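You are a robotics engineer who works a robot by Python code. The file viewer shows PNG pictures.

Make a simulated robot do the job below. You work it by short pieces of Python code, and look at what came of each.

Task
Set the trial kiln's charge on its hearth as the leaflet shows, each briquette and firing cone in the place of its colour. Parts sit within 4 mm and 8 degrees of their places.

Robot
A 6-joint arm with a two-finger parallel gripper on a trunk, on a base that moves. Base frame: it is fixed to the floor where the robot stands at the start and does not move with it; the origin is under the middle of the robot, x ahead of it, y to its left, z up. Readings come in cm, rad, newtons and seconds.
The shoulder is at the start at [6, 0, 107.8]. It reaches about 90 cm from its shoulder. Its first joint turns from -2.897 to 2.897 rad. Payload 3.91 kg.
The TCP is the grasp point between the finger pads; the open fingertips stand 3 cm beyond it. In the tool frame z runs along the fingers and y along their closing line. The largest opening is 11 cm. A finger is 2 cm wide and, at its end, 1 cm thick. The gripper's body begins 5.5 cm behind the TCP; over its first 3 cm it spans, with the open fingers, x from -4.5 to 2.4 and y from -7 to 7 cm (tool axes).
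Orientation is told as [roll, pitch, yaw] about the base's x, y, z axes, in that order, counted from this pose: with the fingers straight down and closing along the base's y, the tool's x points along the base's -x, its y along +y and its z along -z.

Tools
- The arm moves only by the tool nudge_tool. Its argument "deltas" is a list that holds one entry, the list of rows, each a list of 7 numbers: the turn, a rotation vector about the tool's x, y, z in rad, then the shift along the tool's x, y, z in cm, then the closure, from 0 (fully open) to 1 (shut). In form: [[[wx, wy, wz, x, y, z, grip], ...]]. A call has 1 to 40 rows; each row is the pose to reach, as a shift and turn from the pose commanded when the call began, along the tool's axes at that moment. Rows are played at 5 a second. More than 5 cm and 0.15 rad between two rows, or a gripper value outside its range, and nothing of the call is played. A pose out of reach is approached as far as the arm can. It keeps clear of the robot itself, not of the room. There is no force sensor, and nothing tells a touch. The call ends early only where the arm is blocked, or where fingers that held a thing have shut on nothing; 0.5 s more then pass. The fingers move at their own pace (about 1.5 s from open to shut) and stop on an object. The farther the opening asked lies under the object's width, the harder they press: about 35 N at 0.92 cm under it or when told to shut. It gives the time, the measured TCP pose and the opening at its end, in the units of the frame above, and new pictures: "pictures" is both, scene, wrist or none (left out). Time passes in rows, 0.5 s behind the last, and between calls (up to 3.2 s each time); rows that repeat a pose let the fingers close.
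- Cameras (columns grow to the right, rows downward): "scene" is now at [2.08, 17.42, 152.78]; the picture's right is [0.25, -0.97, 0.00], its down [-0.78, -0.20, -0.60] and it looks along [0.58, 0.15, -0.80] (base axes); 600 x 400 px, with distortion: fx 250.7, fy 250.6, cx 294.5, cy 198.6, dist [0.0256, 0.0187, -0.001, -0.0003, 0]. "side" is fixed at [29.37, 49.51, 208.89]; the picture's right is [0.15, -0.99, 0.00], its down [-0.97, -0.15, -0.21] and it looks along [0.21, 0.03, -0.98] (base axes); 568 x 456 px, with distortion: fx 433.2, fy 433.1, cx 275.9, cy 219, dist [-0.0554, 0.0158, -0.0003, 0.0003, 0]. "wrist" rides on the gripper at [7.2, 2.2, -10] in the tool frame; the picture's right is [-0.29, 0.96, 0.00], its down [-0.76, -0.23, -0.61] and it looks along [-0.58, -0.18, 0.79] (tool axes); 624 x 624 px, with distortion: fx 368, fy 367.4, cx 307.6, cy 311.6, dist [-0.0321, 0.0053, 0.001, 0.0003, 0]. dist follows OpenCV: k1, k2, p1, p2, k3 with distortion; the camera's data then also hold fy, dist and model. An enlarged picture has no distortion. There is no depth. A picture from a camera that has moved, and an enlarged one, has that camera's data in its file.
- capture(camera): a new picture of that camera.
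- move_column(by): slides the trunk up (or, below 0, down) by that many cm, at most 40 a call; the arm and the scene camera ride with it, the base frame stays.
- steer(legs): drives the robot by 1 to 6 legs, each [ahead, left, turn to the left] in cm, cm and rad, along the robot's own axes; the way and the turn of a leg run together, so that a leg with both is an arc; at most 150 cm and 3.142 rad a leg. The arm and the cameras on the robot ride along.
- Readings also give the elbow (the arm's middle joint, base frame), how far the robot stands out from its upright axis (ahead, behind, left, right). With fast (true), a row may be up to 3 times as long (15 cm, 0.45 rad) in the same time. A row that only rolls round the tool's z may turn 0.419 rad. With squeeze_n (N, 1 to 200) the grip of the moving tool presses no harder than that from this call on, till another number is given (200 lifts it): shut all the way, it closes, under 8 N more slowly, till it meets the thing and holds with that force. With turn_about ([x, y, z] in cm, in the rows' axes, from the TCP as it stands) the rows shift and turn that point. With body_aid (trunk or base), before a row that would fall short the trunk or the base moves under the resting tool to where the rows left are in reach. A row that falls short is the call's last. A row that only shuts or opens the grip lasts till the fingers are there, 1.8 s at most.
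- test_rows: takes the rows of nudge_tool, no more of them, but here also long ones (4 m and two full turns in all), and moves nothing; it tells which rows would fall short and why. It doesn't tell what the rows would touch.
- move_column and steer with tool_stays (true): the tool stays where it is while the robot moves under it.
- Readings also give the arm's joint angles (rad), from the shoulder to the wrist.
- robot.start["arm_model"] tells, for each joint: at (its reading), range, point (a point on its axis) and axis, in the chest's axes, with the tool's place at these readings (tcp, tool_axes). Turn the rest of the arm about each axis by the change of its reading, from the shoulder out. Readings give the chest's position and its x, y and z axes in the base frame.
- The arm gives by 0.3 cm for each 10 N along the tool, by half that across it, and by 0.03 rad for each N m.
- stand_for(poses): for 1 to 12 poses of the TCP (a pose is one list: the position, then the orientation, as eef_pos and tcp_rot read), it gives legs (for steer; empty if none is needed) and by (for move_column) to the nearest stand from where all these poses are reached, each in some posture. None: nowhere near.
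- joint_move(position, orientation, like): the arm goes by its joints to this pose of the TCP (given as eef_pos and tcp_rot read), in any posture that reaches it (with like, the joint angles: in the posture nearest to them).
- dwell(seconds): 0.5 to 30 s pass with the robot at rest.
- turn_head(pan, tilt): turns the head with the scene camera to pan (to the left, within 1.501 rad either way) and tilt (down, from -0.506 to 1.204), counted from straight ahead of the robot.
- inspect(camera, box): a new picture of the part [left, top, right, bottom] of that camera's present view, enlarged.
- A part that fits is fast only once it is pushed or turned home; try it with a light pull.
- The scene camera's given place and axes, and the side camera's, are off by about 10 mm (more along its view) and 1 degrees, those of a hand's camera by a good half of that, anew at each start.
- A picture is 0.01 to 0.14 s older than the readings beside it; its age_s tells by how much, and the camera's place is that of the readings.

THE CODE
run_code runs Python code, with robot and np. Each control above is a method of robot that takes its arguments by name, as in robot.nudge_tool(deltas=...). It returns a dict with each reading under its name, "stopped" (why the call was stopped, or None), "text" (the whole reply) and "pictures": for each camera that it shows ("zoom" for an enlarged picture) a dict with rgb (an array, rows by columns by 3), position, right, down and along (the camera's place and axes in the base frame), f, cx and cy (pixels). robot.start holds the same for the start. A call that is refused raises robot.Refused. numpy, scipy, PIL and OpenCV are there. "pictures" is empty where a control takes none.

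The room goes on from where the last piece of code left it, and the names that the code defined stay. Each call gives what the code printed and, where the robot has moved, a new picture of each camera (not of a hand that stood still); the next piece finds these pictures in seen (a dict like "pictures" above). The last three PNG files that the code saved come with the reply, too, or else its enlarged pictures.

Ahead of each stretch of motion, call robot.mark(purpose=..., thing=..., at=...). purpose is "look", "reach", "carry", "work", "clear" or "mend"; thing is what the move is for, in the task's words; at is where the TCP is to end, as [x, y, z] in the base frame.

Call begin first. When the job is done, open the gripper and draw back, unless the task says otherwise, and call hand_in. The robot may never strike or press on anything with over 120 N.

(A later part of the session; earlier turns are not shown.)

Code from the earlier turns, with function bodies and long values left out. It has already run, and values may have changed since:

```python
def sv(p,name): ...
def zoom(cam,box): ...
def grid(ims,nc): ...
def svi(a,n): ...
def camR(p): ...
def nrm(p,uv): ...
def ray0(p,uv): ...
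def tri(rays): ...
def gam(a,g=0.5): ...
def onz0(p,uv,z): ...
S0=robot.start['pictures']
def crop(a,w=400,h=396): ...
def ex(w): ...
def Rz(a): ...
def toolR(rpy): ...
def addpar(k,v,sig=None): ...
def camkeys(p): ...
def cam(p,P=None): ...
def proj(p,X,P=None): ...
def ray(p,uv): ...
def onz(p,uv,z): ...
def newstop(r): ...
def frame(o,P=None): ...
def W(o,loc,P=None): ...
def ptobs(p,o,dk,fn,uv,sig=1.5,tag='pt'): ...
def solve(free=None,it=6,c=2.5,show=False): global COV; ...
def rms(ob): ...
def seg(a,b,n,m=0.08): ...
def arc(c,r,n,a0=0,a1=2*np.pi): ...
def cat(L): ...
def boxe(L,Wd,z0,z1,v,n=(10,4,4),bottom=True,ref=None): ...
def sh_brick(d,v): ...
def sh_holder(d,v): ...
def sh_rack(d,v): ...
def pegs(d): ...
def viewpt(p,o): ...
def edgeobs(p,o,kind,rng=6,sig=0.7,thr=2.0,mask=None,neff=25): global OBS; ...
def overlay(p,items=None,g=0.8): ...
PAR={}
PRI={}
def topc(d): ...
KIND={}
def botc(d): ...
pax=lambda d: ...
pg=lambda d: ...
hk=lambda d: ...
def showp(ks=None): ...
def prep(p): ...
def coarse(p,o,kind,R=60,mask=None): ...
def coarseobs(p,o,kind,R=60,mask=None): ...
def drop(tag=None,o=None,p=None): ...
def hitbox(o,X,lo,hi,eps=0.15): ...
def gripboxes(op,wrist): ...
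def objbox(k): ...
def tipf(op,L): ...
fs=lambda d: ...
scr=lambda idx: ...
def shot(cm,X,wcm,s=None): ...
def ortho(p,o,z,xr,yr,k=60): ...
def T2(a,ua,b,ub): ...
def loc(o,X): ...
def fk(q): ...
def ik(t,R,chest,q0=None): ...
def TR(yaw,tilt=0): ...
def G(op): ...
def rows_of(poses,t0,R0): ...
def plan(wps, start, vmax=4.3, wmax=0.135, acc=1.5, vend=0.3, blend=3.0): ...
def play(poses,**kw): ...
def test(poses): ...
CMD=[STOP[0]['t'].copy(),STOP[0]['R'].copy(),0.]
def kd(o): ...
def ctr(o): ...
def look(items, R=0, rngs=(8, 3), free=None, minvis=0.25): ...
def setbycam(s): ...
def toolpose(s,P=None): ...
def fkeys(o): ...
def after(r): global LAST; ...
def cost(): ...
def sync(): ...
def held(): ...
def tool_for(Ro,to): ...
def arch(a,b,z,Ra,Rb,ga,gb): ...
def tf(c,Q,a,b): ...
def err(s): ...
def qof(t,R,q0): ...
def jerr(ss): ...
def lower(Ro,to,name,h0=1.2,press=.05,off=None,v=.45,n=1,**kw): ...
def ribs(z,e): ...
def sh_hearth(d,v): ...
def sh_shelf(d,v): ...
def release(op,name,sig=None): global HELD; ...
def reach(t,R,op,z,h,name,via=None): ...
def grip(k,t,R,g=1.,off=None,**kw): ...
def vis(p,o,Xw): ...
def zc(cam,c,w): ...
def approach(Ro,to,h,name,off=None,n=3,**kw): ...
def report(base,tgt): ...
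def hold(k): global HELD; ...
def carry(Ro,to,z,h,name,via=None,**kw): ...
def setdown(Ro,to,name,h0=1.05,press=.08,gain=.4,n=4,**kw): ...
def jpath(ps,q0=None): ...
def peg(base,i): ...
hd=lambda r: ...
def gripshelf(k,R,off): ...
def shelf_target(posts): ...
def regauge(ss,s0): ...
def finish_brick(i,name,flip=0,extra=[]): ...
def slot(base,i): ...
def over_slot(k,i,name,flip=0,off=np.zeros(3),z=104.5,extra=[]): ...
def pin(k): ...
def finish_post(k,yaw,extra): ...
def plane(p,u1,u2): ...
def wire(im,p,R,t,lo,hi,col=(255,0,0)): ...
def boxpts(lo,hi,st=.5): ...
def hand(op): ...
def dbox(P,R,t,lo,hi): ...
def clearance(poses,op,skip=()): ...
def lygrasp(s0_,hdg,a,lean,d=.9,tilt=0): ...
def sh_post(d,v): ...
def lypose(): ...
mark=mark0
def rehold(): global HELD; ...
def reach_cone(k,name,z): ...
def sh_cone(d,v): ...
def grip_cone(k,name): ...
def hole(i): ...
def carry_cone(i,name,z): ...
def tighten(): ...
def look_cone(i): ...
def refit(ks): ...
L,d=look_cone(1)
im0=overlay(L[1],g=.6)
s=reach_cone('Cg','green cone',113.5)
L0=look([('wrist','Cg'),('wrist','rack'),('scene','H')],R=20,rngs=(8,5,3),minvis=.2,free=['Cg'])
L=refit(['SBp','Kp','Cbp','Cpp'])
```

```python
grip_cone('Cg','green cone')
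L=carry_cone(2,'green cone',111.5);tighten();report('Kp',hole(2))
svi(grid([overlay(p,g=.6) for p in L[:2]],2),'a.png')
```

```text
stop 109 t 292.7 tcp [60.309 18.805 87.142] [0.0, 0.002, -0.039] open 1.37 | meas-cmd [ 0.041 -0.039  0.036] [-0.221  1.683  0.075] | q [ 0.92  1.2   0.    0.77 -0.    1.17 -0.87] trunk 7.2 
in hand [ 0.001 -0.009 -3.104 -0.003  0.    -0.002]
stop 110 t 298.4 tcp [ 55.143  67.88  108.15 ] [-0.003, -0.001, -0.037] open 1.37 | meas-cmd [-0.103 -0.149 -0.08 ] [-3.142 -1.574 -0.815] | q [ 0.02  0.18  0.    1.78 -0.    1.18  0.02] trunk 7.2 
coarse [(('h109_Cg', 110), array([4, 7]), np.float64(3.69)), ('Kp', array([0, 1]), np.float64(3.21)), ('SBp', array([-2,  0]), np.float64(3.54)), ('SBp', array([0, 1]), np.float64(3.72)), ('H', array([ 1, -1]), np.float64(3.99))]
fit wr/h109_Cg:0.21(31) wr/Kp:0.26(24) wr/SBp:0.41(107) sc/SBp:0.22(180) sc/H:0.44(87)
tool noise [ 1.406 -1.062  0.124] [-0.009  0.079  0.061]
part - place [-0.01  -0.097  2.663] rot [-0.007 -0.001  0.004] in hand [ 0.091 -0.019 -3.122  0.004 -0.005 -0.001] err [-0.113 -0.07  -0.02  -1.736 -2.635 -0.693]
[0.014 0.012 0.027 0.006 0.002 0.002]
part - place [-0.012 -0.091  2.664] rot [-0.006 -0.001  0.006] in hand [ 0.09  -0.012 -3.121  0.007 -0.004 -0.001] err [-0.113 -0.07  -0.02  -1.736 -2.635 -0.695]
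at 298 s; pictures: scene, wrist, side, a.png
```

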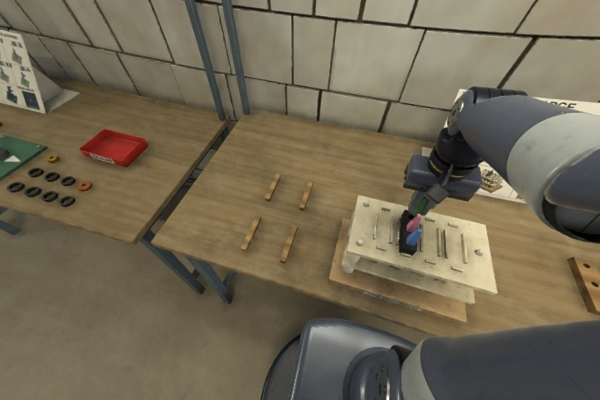

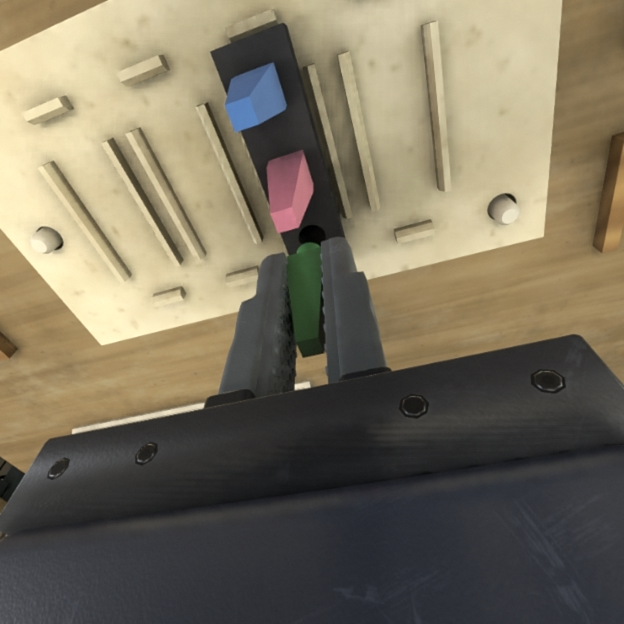

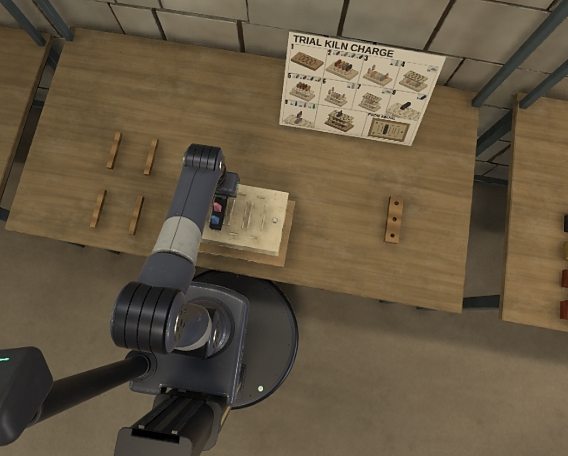

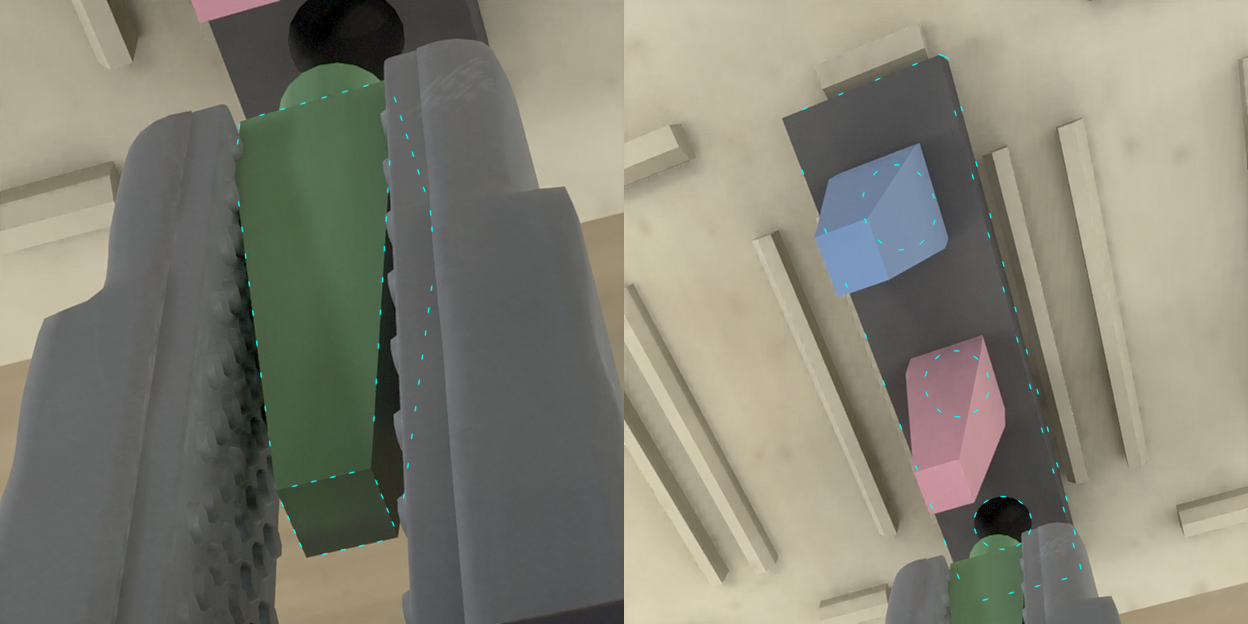

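```python
setdown(Rz(PAR['Kp'][3]),hole(2),'green cone',h0=1.5,press=.03,n=5)
rehold();L,d=look_cone(2)
assert abs(d[2])<.25 and np.abs(d[:2]).max()<.2
release(2.8,'green cone')
te=np.array([50,32,116.]);mark('clear','green cone',te)
ps_=plan([(np.r_[CMD[0][:2],115.],CMD[1],CMD[2]),(te,CMD[1],0.)],CMD,blend=3);m=test(ps_);c=clearance(ps_[3:],8);print(m,c[:2]);assert m.startswith('every row')
s=play(ps_)
look([('scene','H'),('side','H'),('side','rack')],R=10,minvis=.1,free=[])
refit(['SBp','Kp','Cbp','Cpp','Cgp'])
look([(c,k) for c in('scene','side') for k in('SAp','P5p','P1p','G1p','R1p','B1p','Y1p')],rngs=(3,),minvis=.1,free=[])
NOM={'R2p':(0,7.5),'Y2p':(0,2.5),'G2p':(0,-2.5),'B2p':(0,-7.5),'P4p':(5.5,12.2),'P5p':(-5.5,12.2),'P6p':(0,-12.2),'SAp':(0,0),'G1p':(0,7.5),'R1p':(0,2.5),'B1p':(0,-2.5),'Y1p':(0,-7.5),'P2fp':(5.5,12.2),'P1p':(-5.5,12.2),'P3p':(0,-12.2),'SBp':(0,0),'Kp':(0,2.5),'Cbp':(-3.2,2.5),'Cpp':(0,2.5),'Cgp':(3.2,2.5)}
for k,n in NOM.items():
    X=loc('H',frame(k)[1]);yw=(PAR[k][3]-PAR['H'][3]+np.pi/2)%np.pi-np.pi/2
    print(k,'off mm %.1f'%(10*np.hypot(*(X[:2]-n))),'z %.2f'%X[2],'yaw %.1f'%(np.degrees(yw) if KIND[k]!='post' else 0),'tilt %.1f'%np.degrees(np.hypot(*PAR[k][4:])))
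svi(grid([gam(shot(c,W('H',[0,0,12]),48)['rgb'],.7) for c in('scene','side')],2),'a.png')
a=robot.capture(camera='side')['pictures']['side']['rgb'];svi(np.hstack([S0['side']['rgb'],a]),'b.png')
```

```text
stop 111 t 300.2 tcp [ 55.185  68.112 105.525] [-0.003, -0.001, -0.037] open 1.37 | meas-cmd [-0.017  0.05   0.009] [-5.497 -3.427  4.61 ] | q [ 0.01  0.22  0.    1.83 -0.    1.1   0.03] trunk 7.2 
coarse [(('h111_Cg', 111), array([ 1, -1]), np.float64(3.77)), ('Kp', array([2, 2]), np.float64(3.02)), ('SBp', array([0, 0]), np.float64(3.46))]
fit wr/h111_Cg:0.18(32) wr/Kp:0.06(14) wr/SBp:0.40(88)
tool noise [ 0.302 -0.837  0.732] [-0.026 -0.017 -0.015]
part - place [ 0.016  0.04  -0.039] rot [-0.006 -0.004  0.003] in hand [ 0.093 -0.018 -3.123  0.005 -0.004 -0.001] err [-0.043  0.032 -0.007 -5.196 -4.267  5.339]
stop 112 t 300.9 tcp [ 55.139  68.148 105.422] [0.005, 0.0, -0.037] open 2.81 | meas-cmd [-0.063  0.085 -0.094] [ 2.619 -1.597  5.36 ] | q [0.02 0.22 0.   1.83 0.01 1.09 0.02] trunk 7.2 
every row is in reach [((4.77, 0), ('fing', 'Cgp.1')), ((4.92, 0), ('fing', 'Cpp.1'))]
stop 113 t 304.7 tcp [ 49.804  31.992 115.95 ] [0.003, -0.002, -0.039] open 10.79 | meas-cmd [-0.196 -0.008 -0.05 ] [-1.708 -2.632  3.401] | q [ 0.92  0.43  0.    1.22  0.    1.49 -0.88] trunk 7.2 
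coarse [('H', array([ 0, -2]), np.float64(4.0)), ('H', array([-2, -2]), np.float64(4.0))]
fit sc/H:0.42(88) si/H:0.11(25)
tool noise [0. 0. 0.] [0. 0. 0.]
coarse [('SBp', array([0, 0]), np.float64(3.71)), ('SBp', array([0, 1]), np.float64(3.76)), ('Kp', array([1, 0]), np.float64(3.39)), ('Kp', array([1, 2]), np.float64(3.87)), ('Cbp', array([-3, -1]), np.float64(3.9)), ('Cbp', array([-6,  0]), np.float64(3.88)), ('Cpp', array([ 2, -1]), np.float64(4.0)), ('Cpp', array([5, 0]), np.float64(3.82)), ('Cgp', array([ 3, -1]), np.float64(3.94)), ('Cgp', array([5, 2]), np.float64(3.87))]
fit si/SBp:0.17(173) sc/SBp:0.19(192) si/Kp:0.10(23) sc/Kp:0.21(19) si/Cbp:0.11(59) sc/Cbp:0.09(59) si/Cpp:0.10(59) sc/Cpp:0.12(54) si/Cgp:0.09(59) sc/Cgp:0.19(51)
tool noise [0. 0. 0.] [0. 0. 0.]
SBp [-0.033  0.06  17.663] yaw 0.001 tilt [-0.002  0.001]
Kp [-0.151  2.448 17.761] yaw 0.002 tilt [ 0.    -0.001]
Cbp [-3.395  2.485 20.318] yaw 0.001 tilt [0.    0.002]
Cpp [-0.145  2.461 20.312] yaw 0.003 tilt [0.    0.001]
Cgp [ 3.064  2.456 20.29 ] yaw 0.009 tilt [-0.     0.002]
fit sc/SAp:0.36(92) sc/P5p:0.15(11) sc/P1p:0.31(23) si/SAp:0.41(44) si/P1p:0.36(12)
tool noise [0. 0. 0.] [0. 0. 0.]
R2p off mm 1.0 z 2.97 yaw 0.1 tilt 0.5
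Y2p off mm 1.0 z 2.96 yaw -0.2 tilt 0.8
G2p off mm 0.1 z 2.96 yaw -0.2 tilt 0.6
B2p off mm 0.7 z 3.00 yaw -0.0 tilt 0.3
P4p off mm 0.8 z 2.96 yaw 0.0 tilt 0.2
P5p off mm 0.4 z 2.97 yaw 0.0 tilt 0.1
P6p off mm 0.7 z 2.91 yaw 0.0 tilt 0.1
SAp off mm 0.4 z 10.34 yaw -0.1 tilt 0.1
G1p off mm 0.4 z 10.42 yaw -0.3 tilt 0.2
R1p off mm 0.7 z 10.41 yaw -0.0 tilt 0.4
B1p off mm 1.1 z 10.42 yaw -0.1 tilt 0.9
Y1p off mm 1.4 z 10.41 yaw -0.3 tilt 0.6
P2fp off mm 0.8 z 10.36 yaw 0.0 tilt 0.1
P1p off mm 0.3 z 10.35 yaw 0.0 tilt 0.0
P3p off mm 0.6 z 10.31 yaw 0.0 tilt 0.1
SBp off mm 0.7 z 17.66 yaw 0.1 tilt 0.1
Kp off mm 1.6 z 17.76 yaw 0.1 tilt 0.0
Cbp off mm 2.0 z 20.32 yaw 0.0 tilt 0.1
Cpp off mm 1.5 z 20.31 yaw 0.2 tilt 0.1
Cgp off mm 1.4 z 20.29 yaw 0.5 tilt 0.1
at 305 s; pictures: scene, wrist, side, a.png, b.png
```

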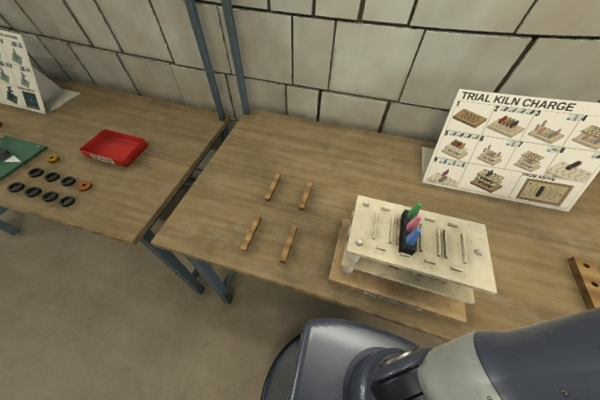

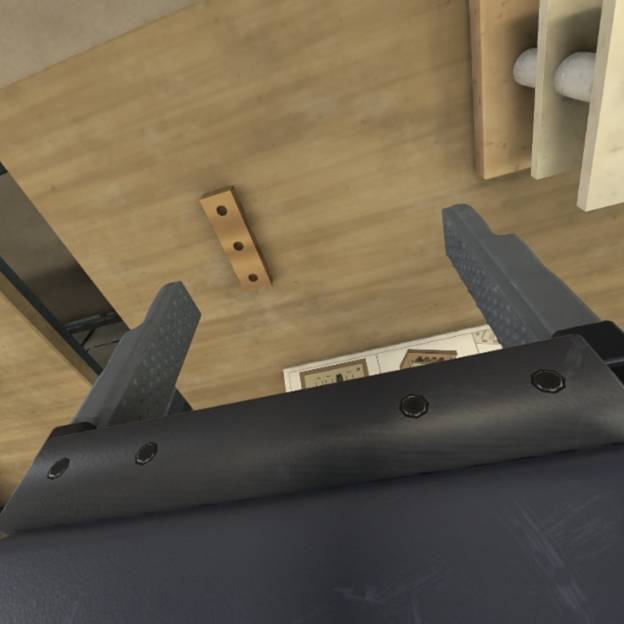

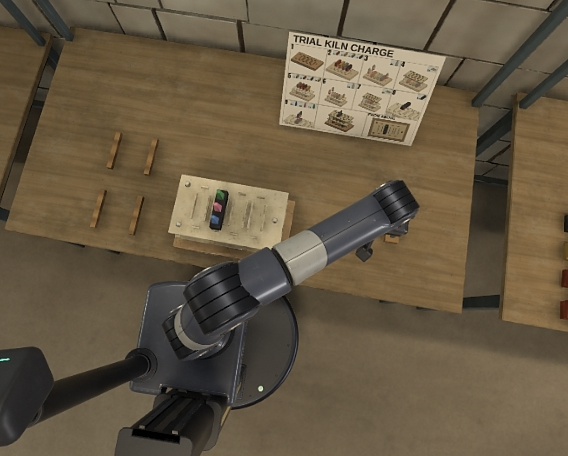

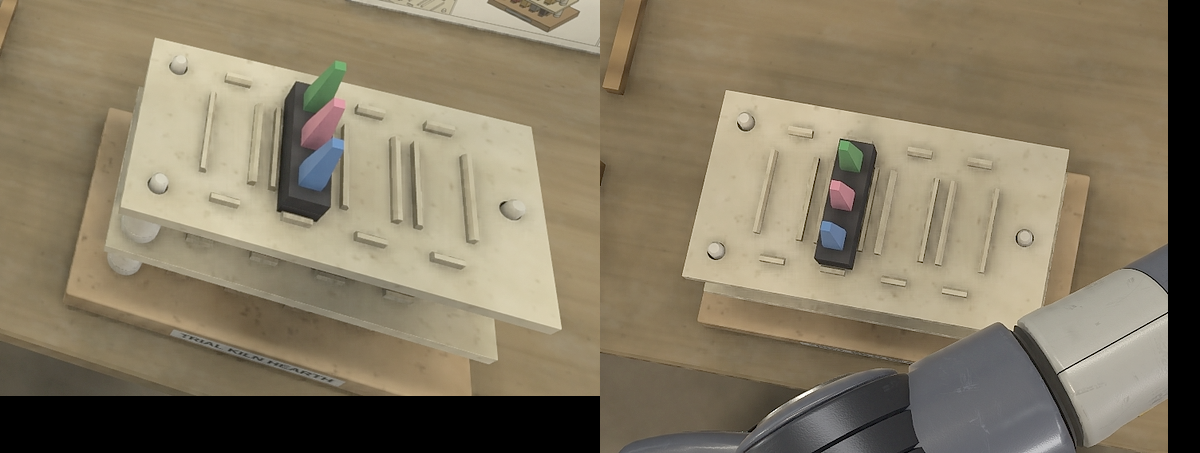

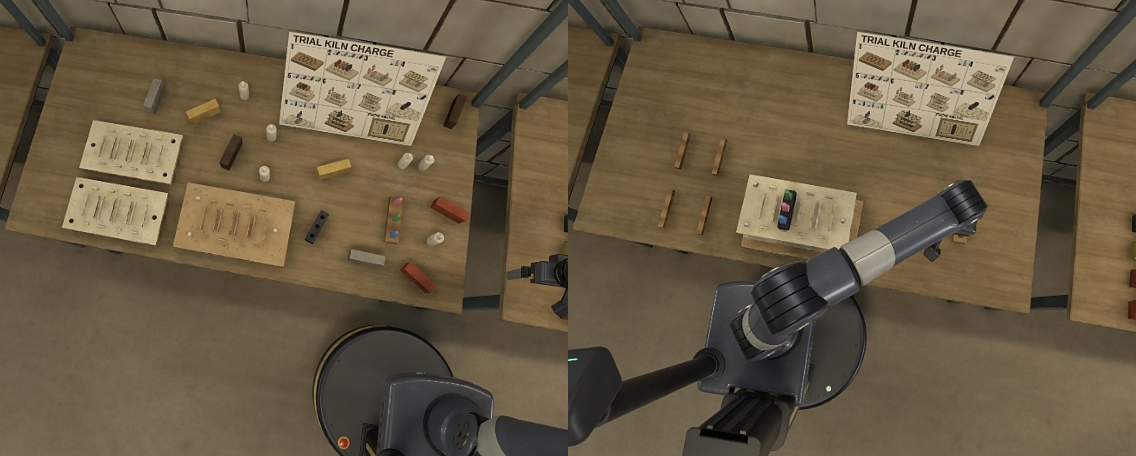

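Request:
hand_in()

```text
Handed in.
```

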